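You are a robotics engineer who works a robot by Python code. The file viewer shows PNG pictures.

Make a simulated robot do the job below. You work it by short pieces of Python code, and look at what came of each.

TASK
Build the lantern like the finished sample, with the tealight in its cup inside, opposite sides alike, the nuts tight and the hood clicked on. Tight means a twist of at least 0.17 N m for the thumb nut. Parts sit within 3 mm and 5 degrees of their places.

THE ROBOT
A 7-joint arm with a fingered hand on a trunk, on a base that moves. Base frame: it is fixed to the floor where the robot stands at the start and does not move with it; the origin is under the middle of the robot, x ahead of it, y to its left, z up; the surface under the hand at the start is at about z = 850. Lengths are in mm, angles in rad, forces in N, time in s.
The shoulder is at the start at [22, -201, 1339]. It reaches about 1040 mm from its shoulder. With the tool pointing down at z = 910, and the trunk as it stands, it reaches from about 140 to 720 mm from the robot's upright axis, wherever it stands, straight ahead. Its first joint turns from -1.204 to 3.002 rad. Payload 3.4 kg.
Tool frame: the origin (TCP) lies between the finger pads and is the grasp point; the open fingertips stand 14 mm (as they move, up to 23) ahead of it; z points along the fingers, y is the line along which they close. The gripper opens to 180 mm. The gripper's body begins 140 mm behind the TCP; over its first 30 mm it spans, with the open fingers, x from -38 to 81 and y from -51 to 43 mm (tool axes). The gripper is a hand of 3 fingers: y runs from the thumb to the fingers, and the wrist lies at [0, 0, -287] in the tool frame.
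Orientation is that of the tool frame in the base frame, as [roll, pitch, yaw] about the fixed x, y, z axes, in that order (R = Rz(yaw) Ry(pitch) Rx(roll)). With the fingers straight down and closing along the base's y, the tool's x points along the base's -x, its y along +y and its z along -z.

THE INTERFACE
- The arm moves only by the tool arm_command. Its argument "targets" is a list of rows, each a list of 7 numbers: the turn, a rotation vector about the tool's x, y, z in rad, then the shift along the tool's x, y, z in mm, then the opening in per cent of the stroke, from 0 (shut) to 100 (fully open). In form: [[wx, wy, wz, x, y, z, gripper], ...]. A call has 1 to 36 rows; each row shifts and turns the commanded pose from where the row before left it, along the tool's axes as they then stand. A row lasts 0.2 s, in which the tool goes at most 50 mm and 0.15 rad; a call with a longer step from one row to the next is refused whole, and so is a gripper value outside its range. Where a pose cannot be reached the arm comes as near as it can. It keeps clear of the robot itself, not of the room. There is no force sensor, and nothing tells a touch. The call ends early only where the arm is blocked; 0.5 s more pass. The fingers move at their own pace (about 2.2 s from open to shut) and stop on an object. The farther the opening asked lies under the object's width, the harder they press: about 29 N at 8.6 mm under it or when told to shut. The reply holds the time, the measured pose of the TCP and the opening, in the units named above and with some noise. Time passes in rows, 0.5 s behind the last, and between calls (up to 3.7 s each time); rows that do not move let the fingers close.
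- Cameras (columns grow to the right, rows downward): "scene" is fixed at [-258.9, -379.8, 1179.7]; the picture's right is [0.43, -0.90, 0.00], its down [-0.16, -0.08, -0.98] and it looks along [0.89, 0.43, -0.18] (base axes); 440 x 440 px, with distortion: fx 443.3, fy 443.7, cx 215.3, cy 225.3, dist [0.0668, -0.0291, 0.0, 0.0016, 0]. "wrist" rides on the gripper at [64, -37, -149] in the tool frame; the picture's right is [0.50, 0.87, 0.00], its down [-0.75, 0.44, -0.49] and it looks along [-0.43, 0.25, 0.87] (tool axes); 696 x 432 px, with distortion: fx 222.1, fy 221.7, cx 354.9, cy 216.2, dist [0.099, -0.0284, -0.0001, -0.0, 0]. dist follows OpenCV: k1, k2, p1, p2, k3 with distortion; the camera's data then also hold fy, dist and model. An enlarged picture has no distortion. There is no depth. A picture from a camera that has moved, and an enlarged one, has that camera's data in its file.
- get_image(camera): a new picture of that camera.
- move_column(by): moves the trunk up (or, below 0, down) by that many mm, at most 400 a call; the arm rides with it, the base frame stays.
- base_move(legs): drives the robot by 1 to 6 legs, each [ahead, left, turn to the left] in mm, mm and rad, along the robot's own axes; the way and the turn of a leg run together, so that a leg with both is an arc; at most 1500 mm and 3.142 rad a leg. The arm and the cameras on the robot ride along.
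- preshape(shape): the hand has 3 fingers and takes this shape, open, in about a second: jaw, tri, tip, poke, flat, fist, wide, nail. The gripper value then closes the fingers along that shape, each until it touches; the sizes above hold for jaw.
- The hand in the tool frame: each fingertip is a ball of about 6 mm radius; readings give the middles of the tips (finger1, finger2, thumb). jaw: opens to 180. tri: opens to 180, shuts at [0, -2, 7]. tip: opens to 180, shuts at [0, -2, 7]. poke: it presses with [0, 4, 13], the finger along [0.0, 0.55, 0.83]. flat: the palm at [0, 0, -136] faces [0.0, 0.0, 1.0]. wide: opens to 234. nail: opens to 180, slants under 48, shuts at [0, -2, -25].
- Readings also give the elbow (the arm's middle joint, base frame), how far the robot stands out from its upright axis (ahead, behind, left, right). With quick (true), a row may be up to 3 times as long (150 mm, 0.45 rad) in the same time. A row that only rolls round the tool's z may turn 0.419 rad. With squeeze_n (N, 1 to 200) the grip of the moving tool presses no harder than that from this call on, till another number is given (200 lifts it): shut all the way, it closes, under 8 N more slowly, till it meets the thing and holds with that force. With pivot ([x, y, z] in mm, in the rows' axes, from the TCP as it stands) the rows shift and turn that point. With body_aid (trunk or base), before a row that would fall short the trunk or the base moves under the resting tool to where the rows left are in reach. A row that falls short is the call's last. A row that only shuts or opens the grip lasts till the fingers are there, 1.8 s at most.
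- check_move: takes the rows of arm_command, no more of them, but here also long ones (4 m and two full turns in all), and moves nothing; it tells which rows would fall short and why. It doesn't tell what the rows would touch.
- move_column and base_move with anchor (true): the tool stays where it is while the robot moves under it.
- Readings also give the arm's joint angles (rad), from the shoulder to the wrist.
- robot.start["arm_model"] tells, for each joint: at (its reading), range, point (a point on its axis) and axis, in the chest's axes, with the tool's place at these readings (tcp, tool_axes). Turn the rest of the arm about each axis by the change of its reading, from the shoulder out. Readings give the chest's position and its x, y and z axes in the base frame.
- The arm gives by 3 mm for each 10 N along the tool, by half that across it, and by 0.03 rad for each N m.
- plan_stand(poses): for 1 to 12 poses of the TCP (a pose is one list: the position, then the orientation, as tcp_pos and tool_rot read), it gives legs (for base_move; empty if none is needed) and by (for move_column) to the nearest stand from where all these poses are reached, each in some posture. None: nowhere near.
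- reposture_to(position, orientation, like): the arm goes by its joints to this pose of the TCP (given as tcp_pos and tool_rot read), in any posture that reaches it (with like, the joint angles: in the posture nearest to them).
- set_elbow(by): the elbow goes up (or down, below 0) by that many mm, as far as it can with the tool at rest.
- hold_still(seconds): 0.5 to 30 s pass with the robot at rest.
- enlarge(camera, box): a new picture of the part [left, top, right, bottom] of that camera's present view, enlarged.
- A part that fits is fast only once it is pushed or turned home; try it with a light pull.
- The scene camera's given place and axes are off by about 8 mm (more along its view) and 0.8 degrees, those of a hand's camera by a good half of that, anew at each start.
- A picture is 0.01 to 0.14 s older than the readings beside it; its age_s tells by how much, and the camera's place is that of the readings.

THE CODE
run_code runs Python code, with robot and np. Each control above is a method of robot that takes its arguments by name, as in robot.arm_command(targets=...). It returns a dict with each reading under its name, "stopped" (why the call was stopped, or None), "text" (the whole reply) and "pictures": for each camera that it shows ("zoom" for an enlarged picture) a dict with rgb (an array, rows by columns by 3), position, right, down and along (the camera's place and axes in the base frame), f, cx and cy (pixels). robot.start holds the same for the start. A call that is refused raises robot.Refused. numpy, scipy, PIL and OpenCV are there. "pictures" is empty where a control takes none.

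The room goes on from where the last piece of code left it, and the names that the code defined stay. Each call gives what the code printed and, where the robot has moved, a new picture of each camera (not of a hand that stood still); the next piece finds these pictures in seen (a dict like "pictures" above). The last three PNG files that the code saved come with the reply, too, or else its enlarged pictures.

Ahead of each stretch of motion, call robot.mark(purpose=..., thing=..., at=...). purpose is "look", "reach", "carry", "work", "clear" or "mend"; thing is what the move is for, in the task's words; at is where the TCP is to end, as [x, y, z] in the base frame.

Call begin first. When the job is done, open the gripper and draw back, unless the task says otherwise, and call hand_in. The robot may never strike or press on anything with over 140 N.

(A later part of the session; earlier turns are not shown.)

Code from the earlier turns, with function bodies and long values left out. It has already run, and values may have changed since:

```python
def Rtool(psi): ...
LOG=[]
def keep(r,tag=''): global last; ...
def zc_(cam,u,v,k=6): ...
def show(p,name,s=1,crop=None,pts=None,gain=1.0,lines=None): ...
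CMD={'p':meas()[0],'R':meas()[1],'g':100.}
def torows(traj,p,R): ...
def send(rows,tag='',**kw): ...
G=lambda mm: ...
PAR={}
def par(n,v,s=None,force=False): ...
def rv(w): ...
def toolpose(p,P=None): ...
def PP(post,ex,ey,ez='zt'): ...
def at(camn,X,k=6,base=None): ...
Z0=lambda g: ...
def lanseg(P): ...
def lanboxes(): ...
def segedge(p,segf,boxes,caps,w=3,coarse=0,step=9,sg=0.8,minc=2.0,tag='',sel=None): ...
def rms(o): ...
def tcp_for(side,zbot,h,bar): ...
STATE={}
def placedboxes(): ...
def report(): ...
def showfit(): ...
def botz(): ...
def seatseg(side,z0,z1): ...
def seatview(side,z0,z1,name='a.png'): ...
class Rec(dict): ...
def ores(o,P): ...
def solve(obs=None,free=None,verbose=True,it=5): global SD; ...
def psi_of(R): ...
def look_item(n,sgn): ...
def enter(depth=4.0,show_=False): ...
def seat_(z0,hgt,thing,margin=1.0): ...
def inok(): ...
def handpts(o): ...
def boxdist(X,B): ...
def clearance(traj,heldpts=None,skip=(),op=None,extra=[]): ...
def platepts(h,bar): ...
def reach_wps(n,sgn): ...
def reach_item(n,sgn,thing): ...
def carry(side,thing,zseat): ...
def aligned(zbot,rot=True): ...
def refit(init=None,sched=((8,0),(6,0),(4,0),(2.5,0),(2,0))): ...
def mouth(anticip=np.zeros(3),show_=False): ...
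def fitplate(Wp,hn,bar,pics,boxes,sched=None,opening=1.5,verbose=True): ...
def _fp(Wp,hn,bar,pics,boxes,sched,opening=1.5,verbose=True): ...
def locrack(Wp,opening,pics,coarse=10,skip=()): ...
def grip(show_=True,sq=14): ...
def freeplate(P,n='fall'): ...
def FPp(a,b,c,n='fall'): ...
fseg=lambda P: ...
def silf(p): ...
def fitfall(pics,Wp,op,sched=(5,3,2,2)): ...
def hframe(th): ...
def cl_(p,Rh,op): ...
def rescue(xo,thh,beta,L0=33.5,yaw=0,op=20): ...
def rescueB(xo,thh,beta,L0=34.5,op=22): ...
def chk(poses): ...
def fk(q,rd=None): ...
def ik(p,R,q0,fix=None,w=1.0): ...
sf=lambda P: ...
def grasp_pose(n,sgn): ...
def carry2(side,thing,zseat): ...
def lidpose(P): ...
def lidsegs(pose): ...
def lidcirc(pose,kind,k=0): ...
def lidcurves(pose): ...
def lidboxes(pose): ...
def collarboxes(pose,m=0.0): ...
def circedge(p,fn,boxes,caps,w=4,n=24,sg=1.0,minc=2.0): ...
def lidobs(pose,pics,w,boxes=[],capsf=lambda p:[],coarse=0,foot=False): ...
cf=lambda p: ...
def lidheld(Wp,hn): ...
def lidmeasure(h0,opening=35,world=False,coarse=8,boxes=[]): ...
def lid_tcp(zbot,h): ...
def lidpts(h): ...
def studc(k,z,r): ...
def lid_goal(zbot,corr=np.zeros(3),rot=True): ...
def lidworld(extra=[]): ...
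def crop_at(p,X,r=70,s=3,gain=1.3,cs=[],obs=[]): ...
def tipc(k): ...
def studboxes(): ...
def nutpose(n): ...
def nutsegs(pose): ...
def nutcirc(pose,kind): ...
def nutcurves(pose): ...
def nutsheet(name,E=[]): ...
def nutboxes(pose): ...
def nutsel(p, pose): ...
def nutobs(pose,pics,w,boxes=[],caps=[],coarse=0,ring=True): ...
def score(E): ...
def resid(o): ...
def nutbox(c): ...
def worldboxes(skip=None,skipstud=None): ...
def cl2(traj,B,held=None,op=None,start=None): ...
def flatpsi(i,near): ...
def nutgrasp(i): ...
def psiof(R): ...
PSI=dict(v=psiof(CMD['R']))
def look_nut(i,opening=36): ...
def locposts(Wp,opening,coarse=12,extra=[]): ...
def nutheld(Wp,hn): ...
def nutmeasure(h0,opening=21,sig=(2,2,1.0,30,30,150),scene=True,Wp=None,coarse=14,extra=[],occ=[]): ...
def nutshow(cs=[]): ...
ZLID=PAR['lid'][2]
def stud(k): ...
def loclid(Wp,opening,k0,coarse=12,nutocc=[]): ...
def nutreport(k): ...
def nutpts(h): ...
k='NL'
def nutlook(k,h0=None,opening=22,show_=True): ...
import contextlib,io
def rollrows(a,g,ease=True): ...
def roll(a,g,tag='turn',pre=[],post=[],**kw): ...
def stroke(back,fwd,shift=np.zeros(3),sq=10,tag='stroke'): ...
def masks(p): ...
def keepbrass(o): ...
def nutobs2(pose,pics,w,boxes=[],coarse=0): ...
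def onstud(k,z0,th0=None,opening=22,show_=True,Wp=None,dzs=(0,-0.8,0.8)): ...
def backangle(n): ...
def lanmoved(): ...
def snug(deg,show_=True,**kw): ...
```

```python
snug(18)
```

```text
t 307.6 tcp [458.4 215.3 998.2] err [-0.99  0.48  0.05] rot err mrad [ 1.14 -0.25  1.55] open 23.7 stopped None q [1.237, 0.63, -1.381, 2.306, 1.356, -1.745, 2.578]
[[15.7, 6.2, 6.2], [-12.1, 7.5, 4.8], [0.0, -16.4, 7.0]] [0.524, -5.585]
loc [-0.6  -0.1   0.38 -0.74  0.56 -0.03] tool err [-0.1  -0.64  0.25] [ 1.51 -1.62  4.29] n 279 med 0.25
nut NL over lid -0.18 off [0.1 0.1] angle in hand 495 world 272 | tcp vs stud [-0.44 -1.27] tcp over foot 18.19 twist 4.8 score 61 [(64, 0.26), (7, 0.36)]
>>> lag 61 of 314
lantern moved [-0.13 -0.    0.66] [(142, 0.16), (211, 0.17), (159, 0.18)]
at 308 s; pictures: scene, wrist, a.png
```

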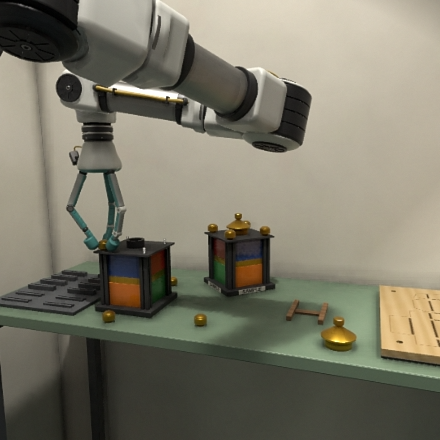

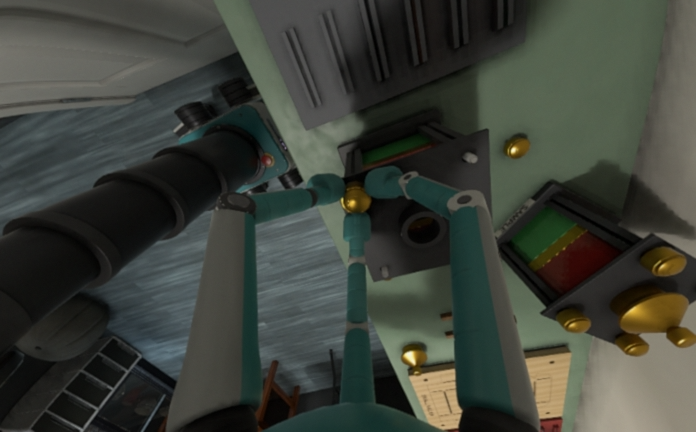

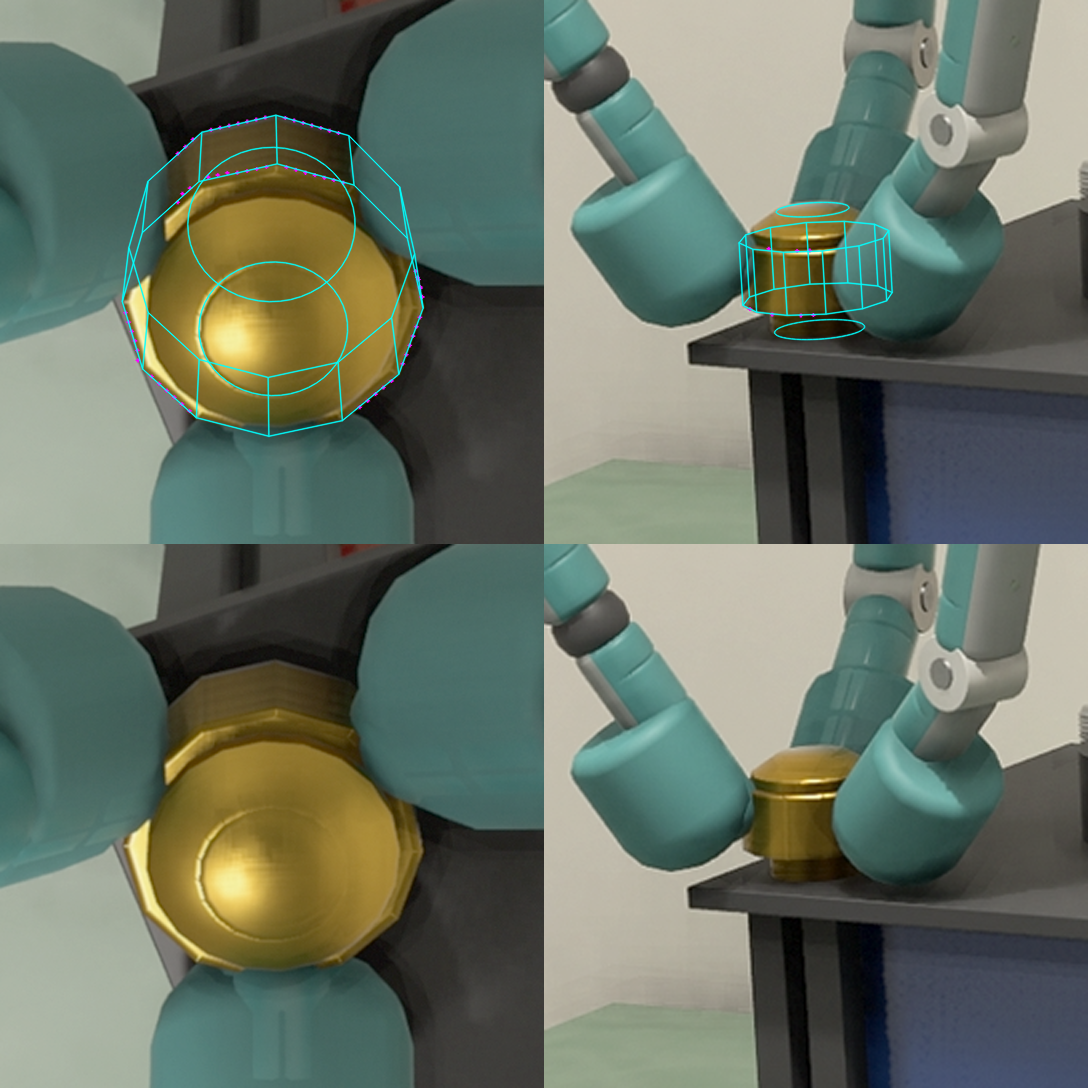

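```python
snug(20)
```

```text
t 308.4 tcp [459.9 214.5 998.1] err [ 0.51 -0.32 -0.05] rot err mrad [3.65 0.75 9.62] open 23.7 stopped None q [1.227, 0.628, -1.368, 2.307, 1.354, -1.752, 2.918]
[[16.8, 5.0, 6.0], [-11.3, 9.1, 6.0], [0.0, -16.4, 7.0]] [0.175, -5.934]
loc [-0.07  0.06  0.95 -0.64 -0.76  0.21] tool err [-0.73 -0.27  0.3 ] [3.53 0.24 9.67] n 191 med 0.22
nut NL over lid -0.33 off [0.13 0.08] angle in hand 107 world 64 | tcp vs stud [-1.05 -0.88] tcp over foot 18.39 twist 10.0 score 64 [(65, 0.25), (7, 0.54)]
>>> lag 136 of 349
lantern moved [-0.13 -0.    0.55] [(142, 0.17), (223, 0.17), (173, 0.16)]
at 308 s; pictures: scene, wrist, a.png
```

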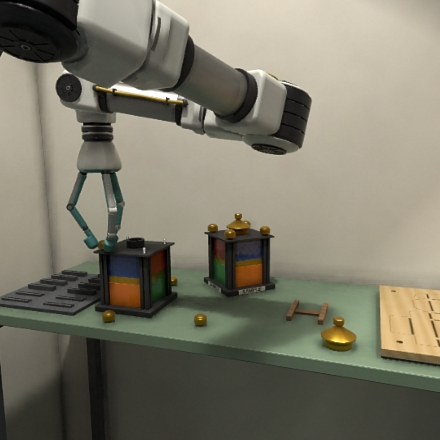

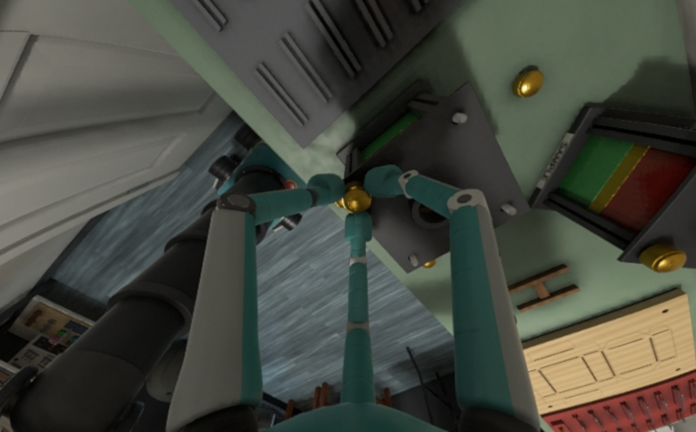

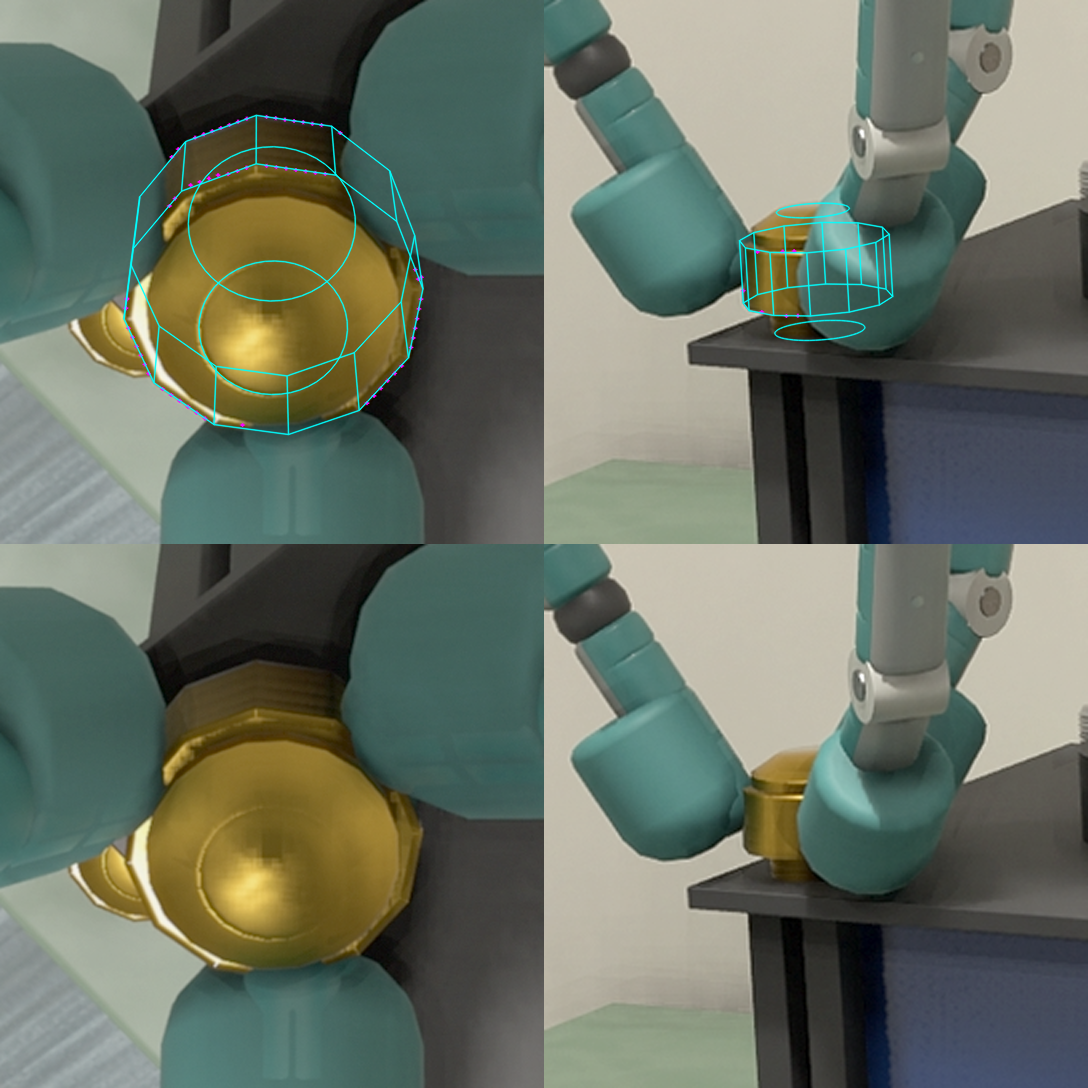

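```python
send([Z0(G(32))],'open');print(last['fingertips'])
onstud(k,-0.3,107,opening=32,dzs=(0,))
```

```text
t 310.1 tcp [ 459.5  215.5 1000.7] err [0.11 0.68 2.55] rot err mrad [ 4.56 -1.04  2.62] open 31.7 stopped None q [1.229, 0.63, -1.367, 2.307, 1.354, -1.752, 2.922]
[[18.6, 9.8, 6.4], [-19.1, 12.0, 7.0], [-0.9, -21.4, 7.0]]
loc [-0.78  1.   -0.33  0.56 -0.26 -0.86] tool err [0.46 0.19 1.1 ] [ 2.73 -2.87  2.95] n 182 med 0.17
nut NL over lid -0.18 off [0.12 0.07] angle in hand 128 world 78 | tcp vs stud [ 0.13 -0.43] tcp over foot 19.05 twist 3.4 score 108 [(108, 0.24), (11, 0.19)]
at 310 s; pictures: scene, wrist, a.png
```

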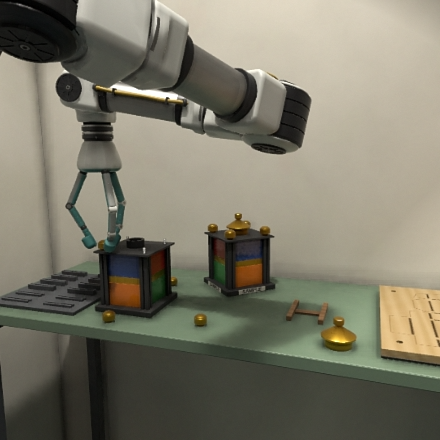

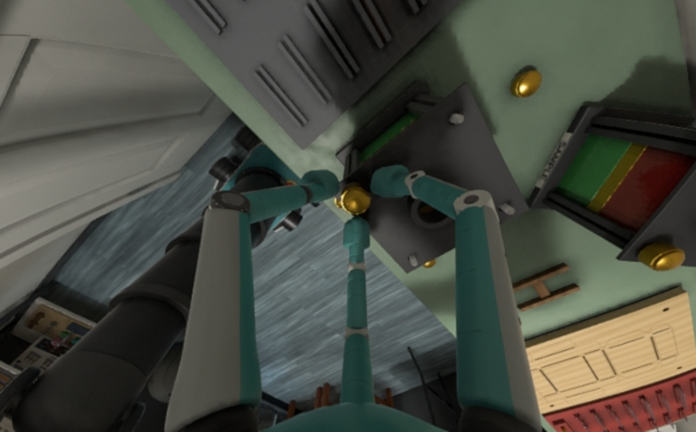

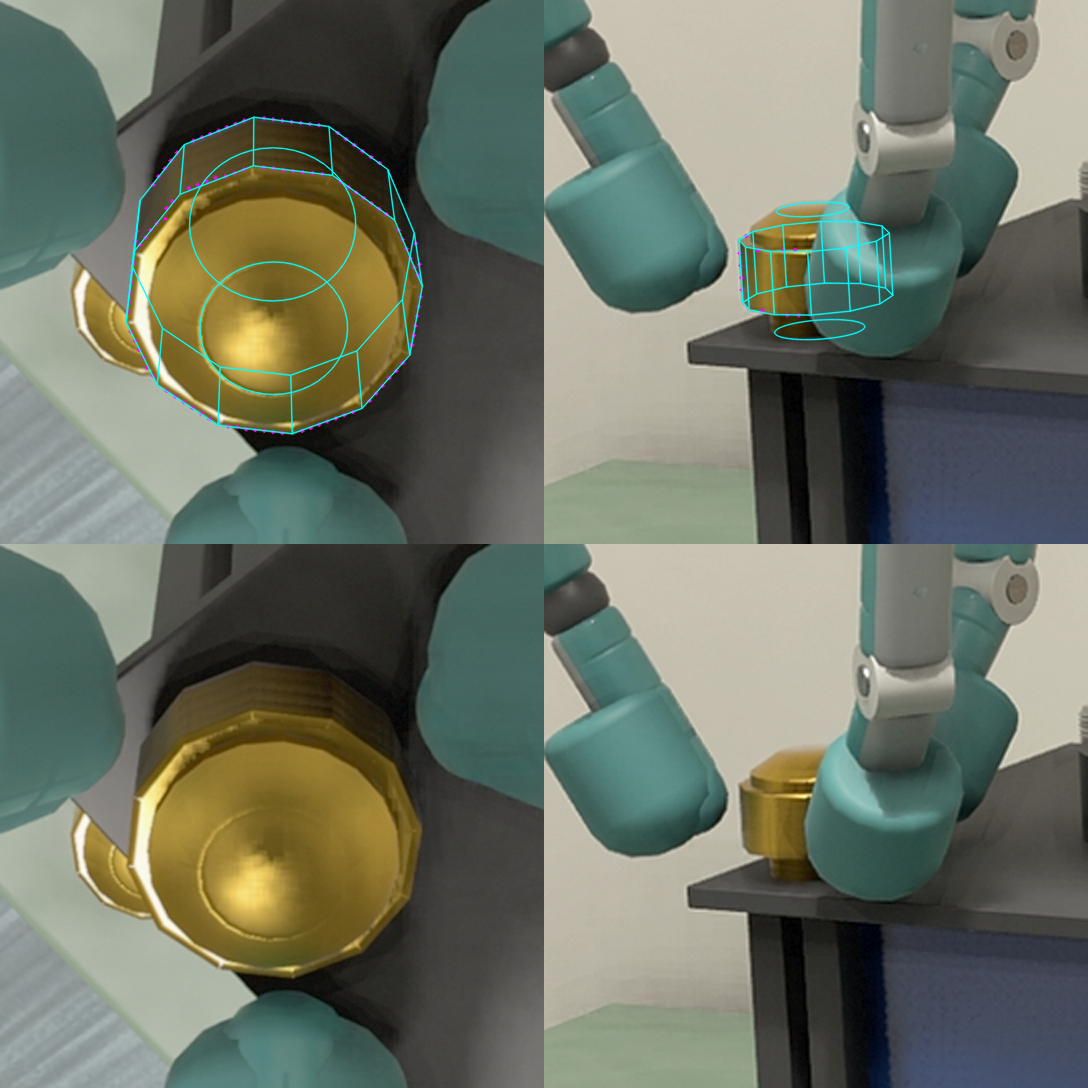

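```python
b=np.pi/2+((STATE['rel']-262)%523.6)/1000;print(b)
s=(CMD['R']@rv([0,0,-b])).T@np.array([-0.3,0.1,-0.9])
r=send(rollrows(-b,G(32))+[[0,0,0,*map(float,s),G(28)],Z0(0)],'regrip',squeeze_n=26);PSI['v']+=b;print(r['fingertips'])
onstud(k,-0.25,262,show_=False,dzs=(0,))
snug(24)
```

```text
1.9602580114796133
t 312.9 tcp [ 458.7  216.6 1000. ] err [-0.39  1.68  2.75] rot err mrad [ 1.4   4.07 -0.64] open 21.9 stopped None q [1.332, 0.642, -1.473, 2.307, 1.391, -1.665, 0.984]
[[13.2, 7.0, 5.9], [-15.9, 8.9, 7.2], [-0.1, -13.7, 6.4]]
loc [-0.72 -0.76  0.53 -0.47  1.83 -0.76] tool err [-1.4   1.03  1.49] [2.67 5.68 0.23] n 375 med 0.27
nut NL over lid 0.03 off [0.03 0.03] angle in hand 264 world 77 | tcp vs stud [-2.01  0.51] tcp over foot 18.25 twist 0.4 score 39 [(58, 0.36)]
t 313.9 tcp [458.7 215.5 998. ] err [-0.39  0.58  0.75] rot err mrad [5.64 4.44 5.25] open 22.5 stopped None q [1.304, 0.642, -1.447, 2.306, 1.382, -1.684, 1.389]
[[14.8, 2.0, 6.3], [-10.7, 12.4, 5.6], [-0.1, -13.7, 6.4]] [1.571, -4.363]
loc [-0.56 -0.52 -0.36 -0.38  0.45 -1.66] tool err [-0.8   0.68  0.86] [5.94 6.89 4.71] n 293 med 0.29
nut NL over lid -0.28 off [0.04 0.09] angle in hand 165 world 88 | tcp vs stud [-1.41  0.13] tcp over foot 17.94 twist 5.2 score 44 [(54, 0.35), (3, 0.27)]
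>>> lag 425 of 419
lantern moved [-0.15 -0.03  0.5 ] [(141, 0.17), (211, 0.19), (161, 0.17)]
at 314 s; pictures: scene, wrist, a.png
```

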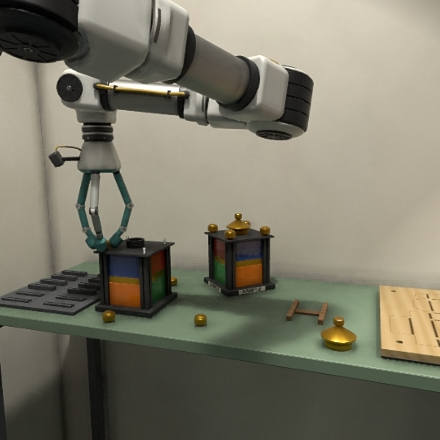

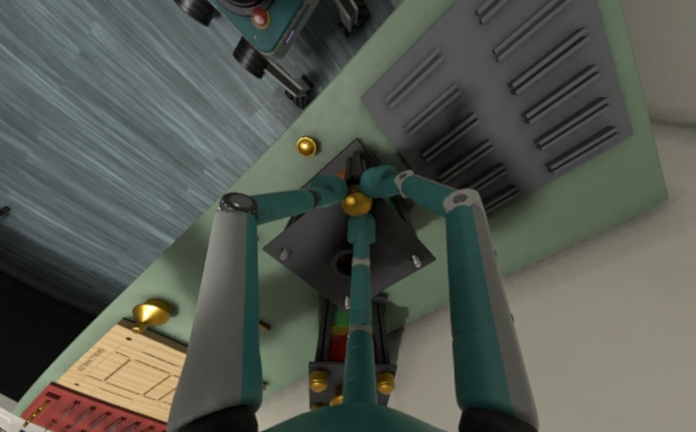

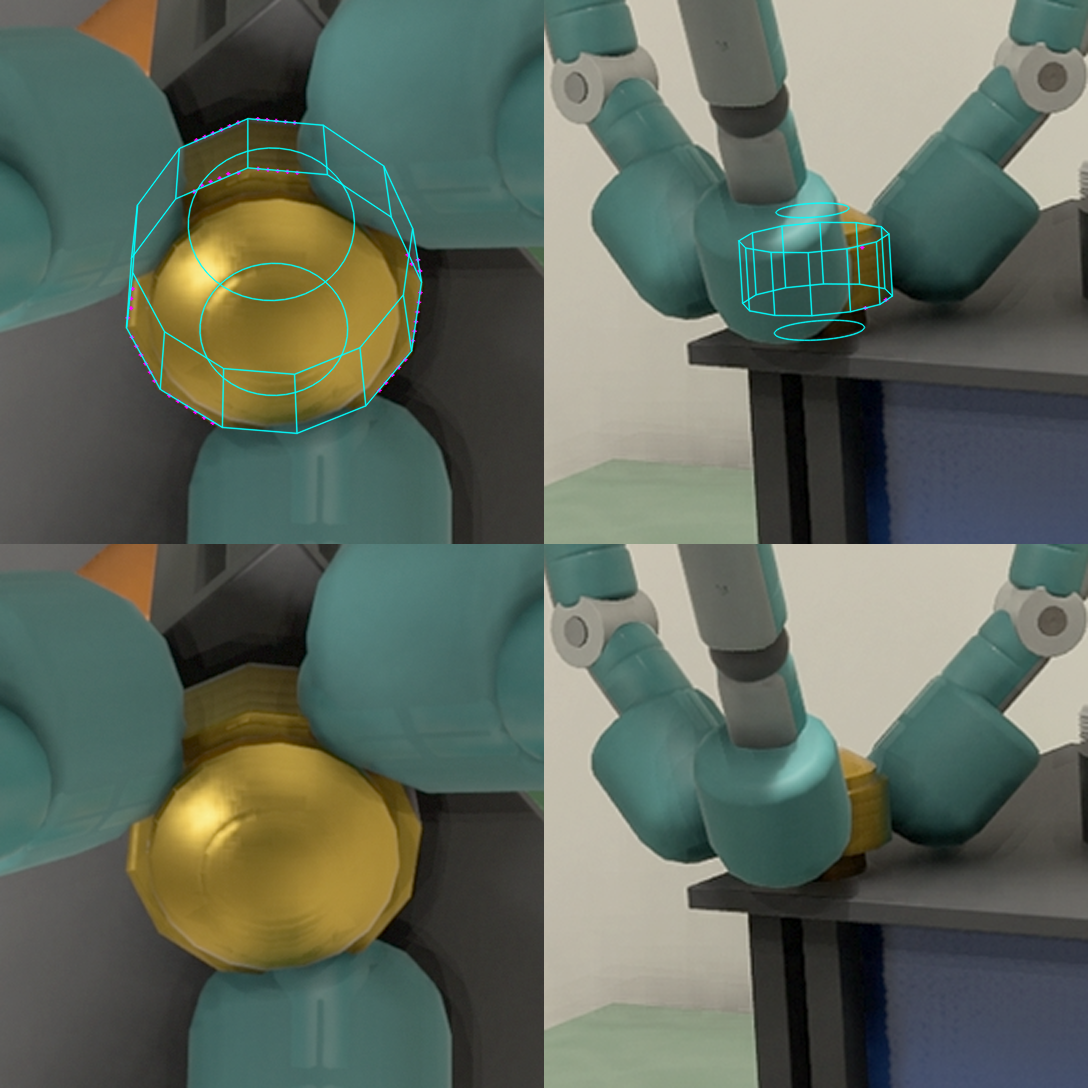

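```python
snug(15)
```

```text
t 314.8 tcp [457.5 218.3 998.4] err [-1.59  3.38  1.15] rot err mrad [6.05 5.79 8.06] open 22.5 stopped None q [1.286, 0.637, -1.431, 2.306, 1.374, -1.696, 1.651]
[[12.7, 0.9, 4.6], [-10.3, 15.6, 6.1], [-0.3, -12.8, 6.0]] [1.396, -4.538]
loc [-1.58 -0.71  0.97 -0.89  0.61  0.18] tool err [-1.48  3.27  0.59] [7.21 5.01 7.66] n 332 med 0.24
nut NL over lid -0.22 off [0.08 0.09] angle in hand 405 world 68 | tcp vs stud [-2.12  2.74] tcp over foot 17.64 twist 8.1 score 45 [(41, 0.25), (7, 0.33)]
>>> lag 239 of 262
lantern moved [-0.13 -0.01  0.47] [(141, 0.16), (211, 0.17), (161, 0.18)]
at 315 s; pictures: scene, wrist, a.png
```

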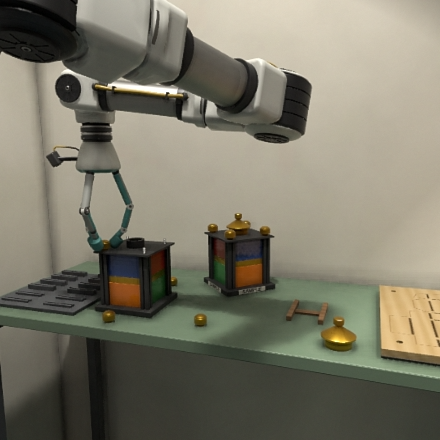

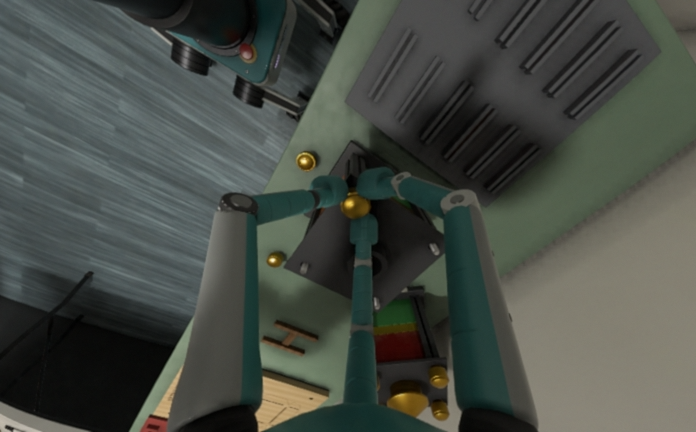

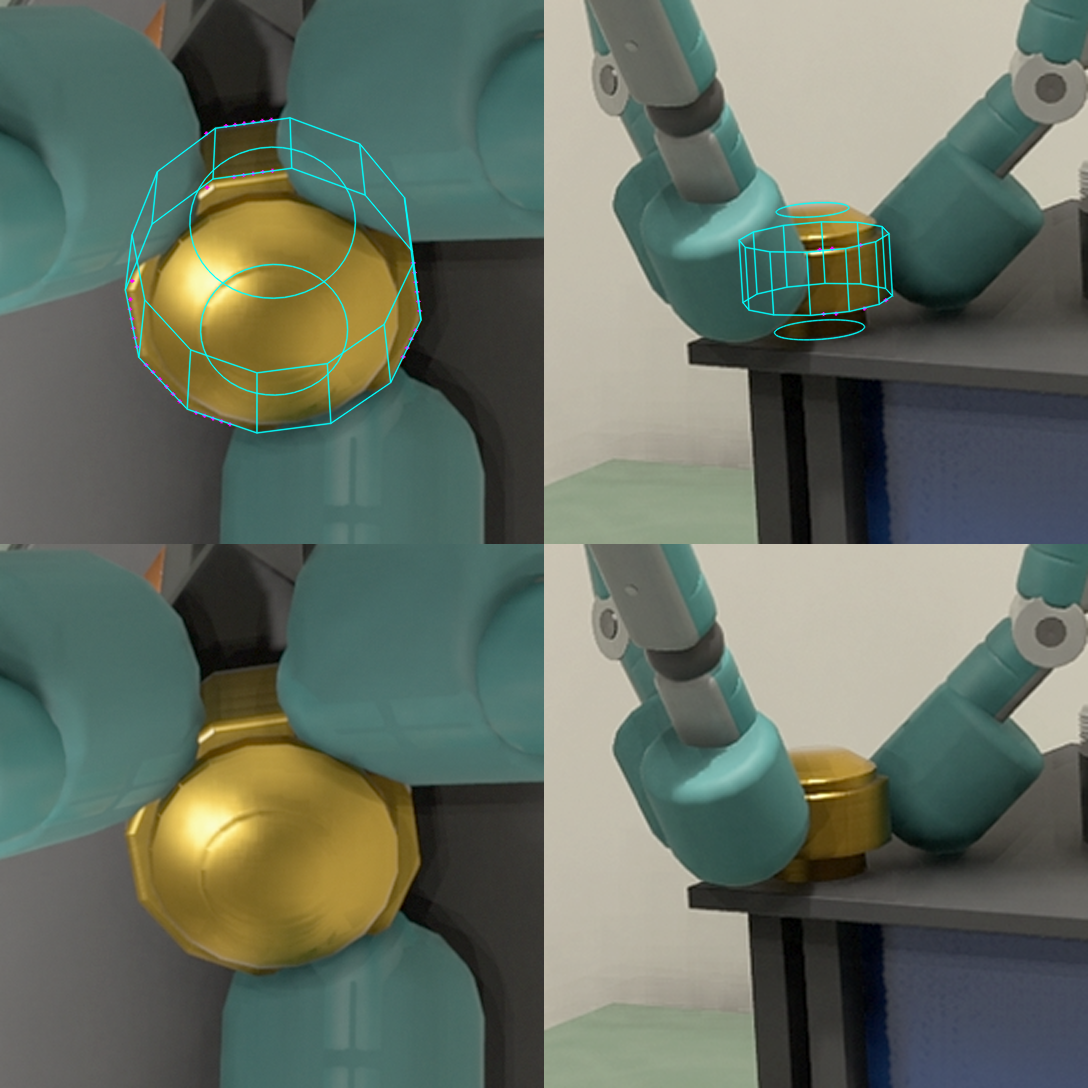

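```python
send([Z0(G(34))],'open');print(last['fingertips'])
onstud(k,-0.2,400,opening=34,dzs=(0,))
```

```text
t 316.2 tcp [458.8 216.7 997.8] err [-0.29  1.78  0.55] rot err mrad [3.11 5.24 2.05] open 33.1 stopped None q [1.286, 0.641, -1.431, 2.306, 1.375, -1.698, 1.653]
[[18.2, 5.5, 4.7], [-14.7, 18.0, 6.0], [0.0, -19.0, 6.7]]
loc [ 0.01 -0.03  0.33  0.3   0.51 -0.84] tool err [-0.79  0.94  0.6 ] [5.5  4.96 3.06] n 348 med 0.27
nut NL over lid -0.26 off [0.08 0.04] angle in hand 421 world 80 | tcp vs stud [-1.44  0.42] tcp over foot 17.69 twist 3.5 score 81 [(94, 0.34), (10, 0.4)]
at 316 s; pictures: scene, wrist, a.png
```

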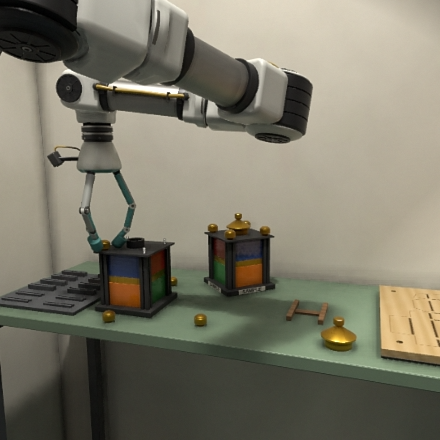

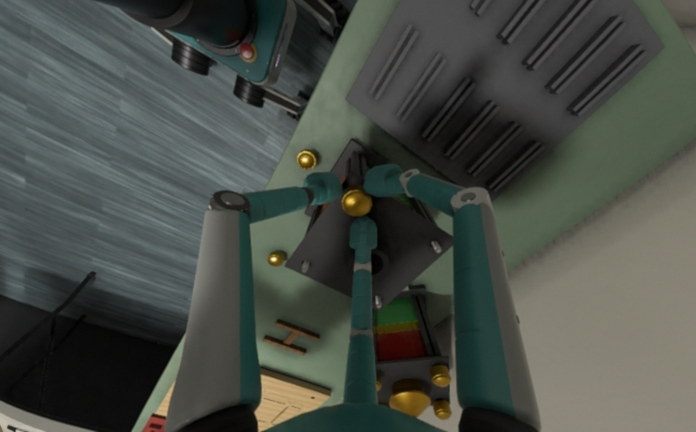

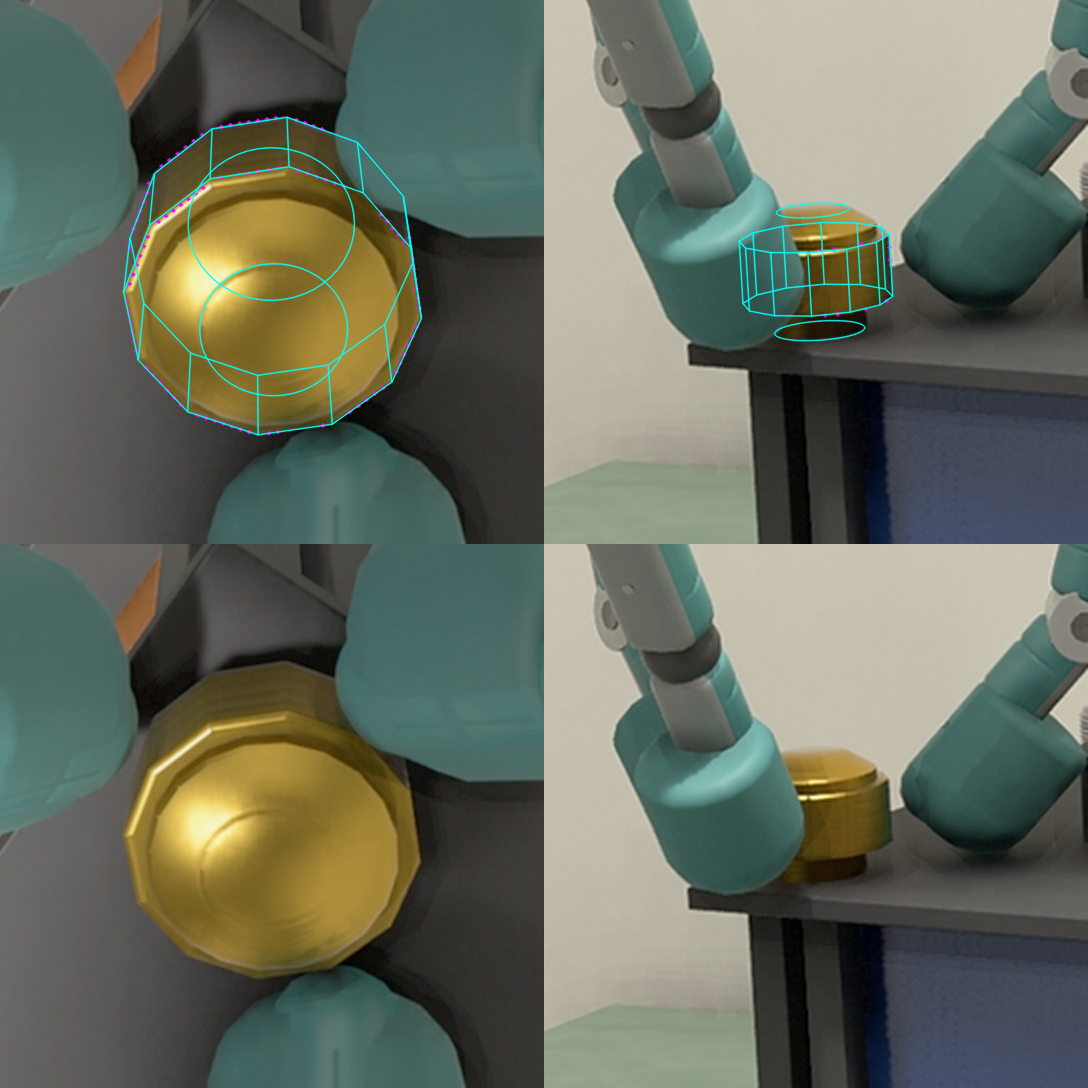

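```python
r=robot.get_image(camera='wrist');print(r['text'])
print(last['text'])
for e in LOG[-14:]: print(e[0],e[1]['time_s'],e[1]['opening'],e[1]['fingertips'])
show(zc_('wrist',355,210,3),'a.png',1.5)
```

```text
taken
time_s: 316.2
tcp_pos: [458.8, 216.7, 997.8]
tool_rot: [-3.137, -0.004, 1.752]
opening: 33.1
shape: jaw
fingertips: [[18.2, 5.5, 4.7], [-14.7, 18.0, 6.0], [0.0, -19.0, 6.7]]
joint angles: [1.286, 0.641, -1.431, 2.306, 1.375, -1.698, 1.653]
elbow: [451.0, -148.3, 1249.0]
joints allow a turn about the tool's z of: [1.396, -4.538]
trunk travel left (down, up): [-444.0, 98.0]
robot x, y, heading: [39.6, 186.0, 0.2]
stands out: [459.0, 275.0, 259.0, 480.0]
chest position: [49.4, 180.0, 1337.2]
chest axes: [[0.9806, 0.1956, -0.0082], [-0.1956, 0.9807, 0.0033], [0.0087, -0.0016, 1.0]]
stroke 301.8 23.7 [[13.5, 9.5, 6.8], [-13.9, 7.2, 6.4], [0.0, -16.4, 7.0]]
snug 302.7 23.7 [[15.3, 8.3, 6.2], [-12.8, 7.0, 6.1], [0.0, -16.4, 7.0]]
snug 303.5 23.7 [[15.3, 8.3, 6.2], [-13.0, 8.4, 5.8], [0.0, -16.4, 7.0]]
snug 304.4 23.6 [[13.6, 7.5, 6.1], [-14.3, 7.0, 7.1], [0.0, -16.4, 7.0]]
snug 305.2 23.6 [[13.6, 7.5, 6.1], [-14.3, 7.0, 7.1], [0.0, -16.4, 7.0]]
snug 306.0 23.6 [[14.8, 6.6, 6.6], [-14.3, 7.0, 7.1], [0.0, -16.4, 7.0]]
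snug 306.8 23.6 [[15.7, 6.2, 6.2], [-12.1, 7.5, 4.8], [0.0, -16.4, 7.0]]
snug 307.6 23.7 [[15.7, 6.2, 6.2], [-12.1, 7.5, 4.8], [0.0, -16.4, 7.0]]
snug 308.4 23.7 [[16.8, 5.0, 6.0], [-11.3, 9.1, 6.0], [0.0, -16.4, 7.0]]
open 310.1 31.7 [[18.6, 9.8, 6.4], [-19.1, 12.0, 7.0], [-0.9, -21.4, 7.0]]
regrip 312.9 21.9 [[13.2, 7.0, 5.9], [-15.9, 8.9, 7.2], [-0.1, -13.7, 6.4]]
snug 313.9 22.5 [[14.8, 2.0, 6.3], [-10.7, 12.4, 5.6], [-0.1, -13.7, 6.4]]
snug 314.8 22.5 [[12.7, 0.9, 4.6], [-10.3, 15.6, 6.1], [-0.3, -12.8, 6.0]]
open 316.2 33.1 [[18.2, 5.5, 4.7], [-14.7, 18.0, 6.0], [0.0, -19.0, 6.7]]
at 316 s; pictures: a.png
```

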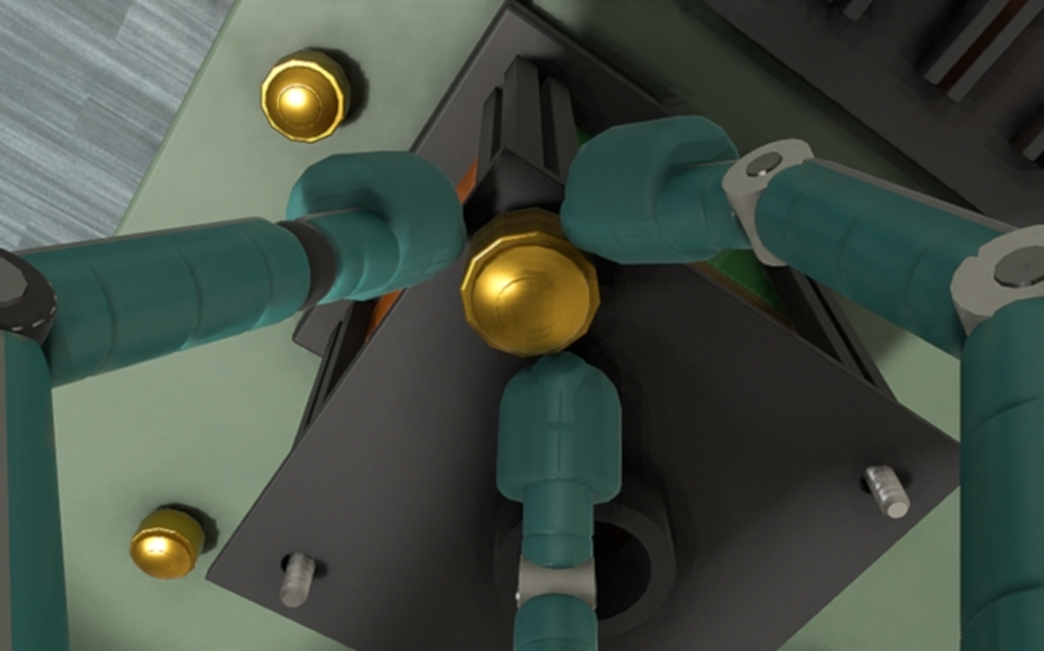

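```python
send([Z0(G(42))],'open');print(last['fingertips'])
show(zc_('wrist',355,210,3),'a.png',1.5)
```

```text
t 317.1 tcp [458.7 217.  997.8] err [-0.39  2.08  0.55] rot err mrad [3.11 5.24 2.05] open 41.1 stopped None q [1.286, 0.639, -1.431, 2.306, 1.375, -1.698, 1.653]
[[24.4, 13.1, 6.1], [-22.9, 13.6, 6.9], [-0.1, -27.1, 7.1]]
at 317 s; pictures: scene, wrist, a.png
```

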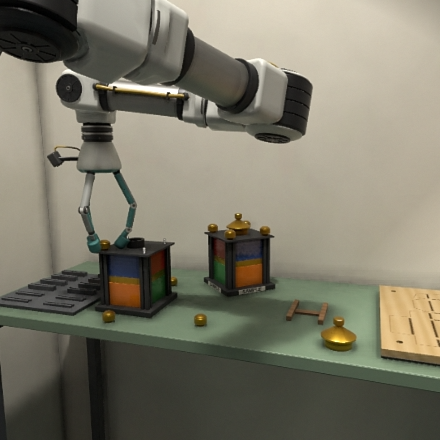

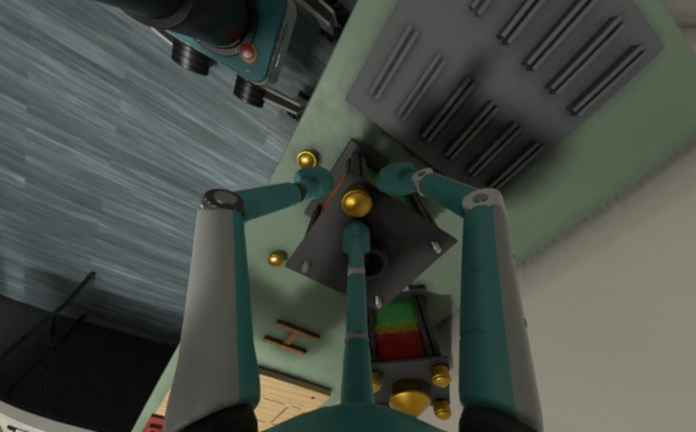

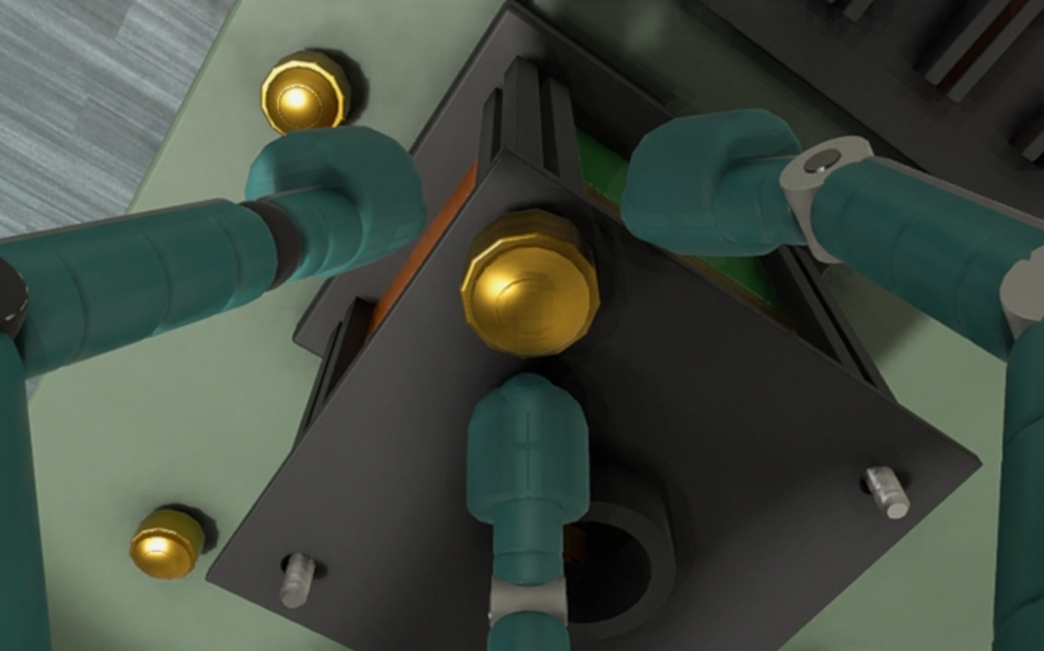

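```python
ERR=np.array([0.0,0.6,0.7])
def cmd_for(k,psi,off,hz=18.0): 
    R=Rtool(psi);return stud(k)+[0,0,ZLID-0.2+hz]+R@np.r_[off,0]-ERR,R
def turn_about(k,deg,off,tag='tighten',step=0.14,**kw):
    a=np.radians(deg);n=int(np.ceil(abs(a)/step));p0=CMD['p'].copy();o0=(CMD['R'].T@(p0+ERR-stud(k)))[:2]
    tr=[(*cmd_for(k,PSI['v']-a*u,o0+(np.array(off)-o0)*min(1,u*2)),0) for u in np.arange(1,n+1)/n]
    tr=[(np.r_[p[:2],p0[2]],R,g) for p,R,g in tr]
    r=send(torows(tr,CMD['p'],CMD['R']),tag,**kw);PSI['v']-=a;print(r['fingertips'])
def tlook(k,show_=False,opening=22):
    rel0=STATE['rel'];w0=PAR['ns_'+k][5]%523.6
    with contextlib.redirect_stdout(io.StringIO()): onstud(k,-0.2,None,show_=show_,dzs=(0,),opening=opening)
    pt,Rt=toolpose(STATE['W']);w=PAR['ns_'+k][5]%523.6
    print('>>> nut advanced',round((w0-w+60)%523.6-60),'world %.0f rel %.0f gap %.2f'%(w,STATE['rel'],STATE['gap']),'twist %.1f'%STATE['twist'],'tcp off (tool)',(Rt.T@(pt-stud(k)))[:2],'give (tool)',Rt.T@(pt-CMD['p']-ERR),'n',[rms(e) for e in STATE['EW']])
b=np.pi/3+((STATE['rel']-262)%523.6)/1000;psi=PSI['v']+b;pc,Rc=cmd_for(k,psi,[-2.5,0]);s=Rc.T@(pc-CMD['p']);print(b,s)
r=send(rollrows(-b,G(36))+[[0,0,0,*map(float,s),G(32)],Z0(0)],'regrip',squeeze_n=17);PSI['v']=psi;print(r['fingertips'])
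tlook(k);turn_about(k,24,[-2.5,0]);tlook(k,True)
```

```text
1.2061683236150056 [-3.11  0.01 -0.28]
t 319.8 tcp [463.1 213.3 998.5] err [ 0.96 -1.06  0.97] rot err mrad [1.93 1.67 1.87] open 20.8 stopped None q [1.347, 0.649, -1.496, 2.3, 1.391, -1.644, 0.445]
[[16.5, 10.4, 6.9], [-11.2, 7.8, 7.2], [0.2, -14.7, 7.2]]
>>> nut advanced -8 world 88 rel 269 gap -0.22 twist 4.2 tcp off (tool) [2.36 1.62] give (tool) [ 0.18 -0.92 -0.02] n [(66, 0.54), (10, 0.48)]
t 321.1 tcp [463.2 211.9 998.5] err [ 1.46 -1.5   0.97] rot err mrad [ 4.66  0.46 12.74] open 21.4 stopped None q [1.321, 0.651, -1.471, 2.302, 1.379, -1.665, 0.853]
[[18.6, 4.7, 7.1], [-9.0, 10.2, 6.4], [-0.2, -14.4, 5.6]]
>>> nut advanced -1 world 89 rel 158 gap -0.19 twist 11.7 tcp off (tool) [1.72 2.18] give (tool) [-1.62 -0.78  0.06] n [(63, 0.46), (6, 0.51)]
at 321 s; pictures: scene, wrist, a.png
```

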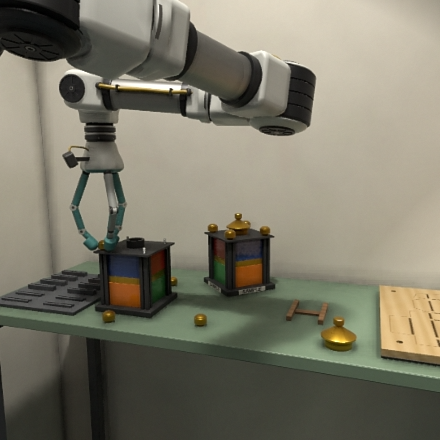

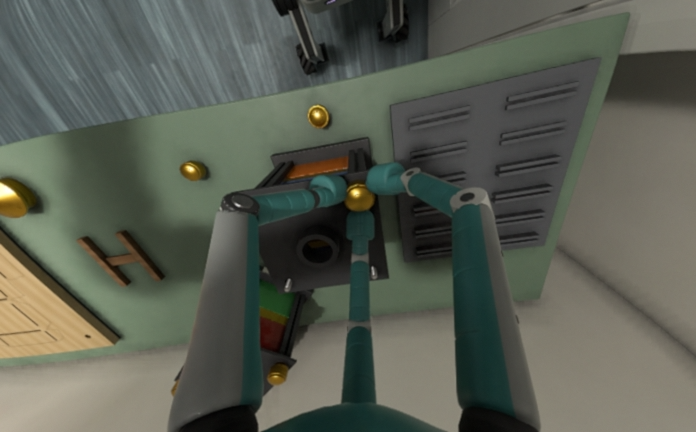

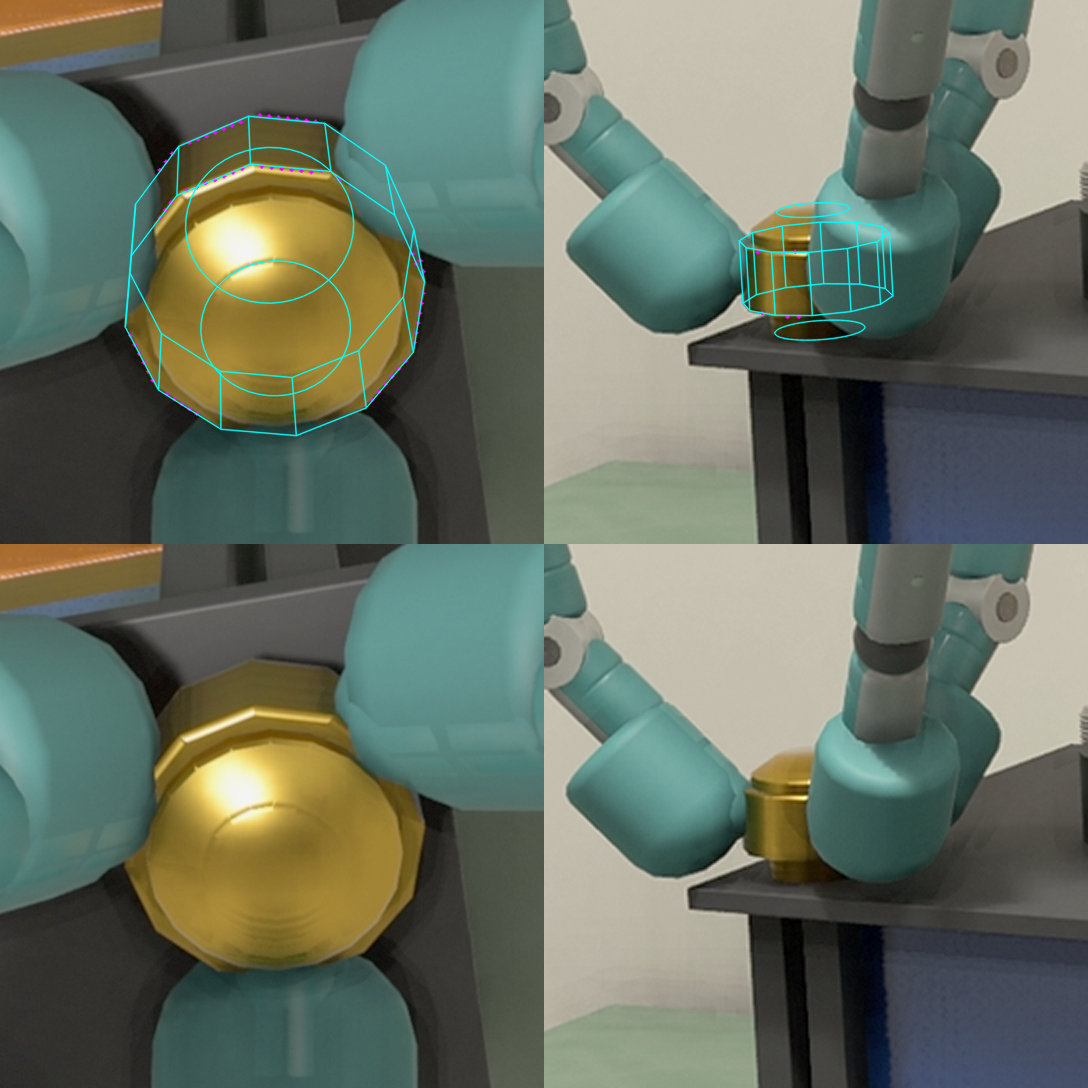

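```python
def tlook(k,show_=False,opening=22):
    w0=PAR['ns_'+k][5]%523.6
    with contextlib.redirect_stdout(io.StringIO()): onstud(k,-0.2,None,show_=show_,dzs=(0,),opening=opening)
    pt,Rt=toolpose(STATE['W']);w=PAR['ns_'+k][5]%523.6;Rc=CMD['R']
    print('>>> nut advanced',round((w0-w+60)%523.6-60),'world %.0f rel %.0f gap %.2f'%(w,STATE['rel'],STATE['gap']),'twist %.1f'%STATE['twist'],'nut in tool',(Rc.T@(stud(k)-pt))[:2],'give base',pt-CMD['p']-ERR,'tool',(Rc.T@(pt-CMD['p']-ERR))[:2],'n',[rms(e) for e in STATE['EW']])
turn_about(k,18,[-2.5,0]);tlook(k,True)
```

```text
t 322.4 tcp [454.6 219.5 998.6] err [-6.6   6.66  1.07] rot err mrad [ 5.53  7.56 12.92] open 15.8 stopped None q [1.314, 0.646, -1.464, 2.309, 1.384, -1.665, 1.175]
[[11.2, 10.4, 5.8], [-5.5, -8.0, 1.8], [-1.0, -5.3, 4.6]]
>>> nut advanced 346 world 267 rel 122 gap -1.53 twist 16.7 nut in tool [-4.56  2.68] give base [-6.42  3.98 -1.53] tool [ 7.06 -2.68] n [(3, 0.34), (4, 0.65)]
at 322 s; pictures: scene, wrist, a.png
```

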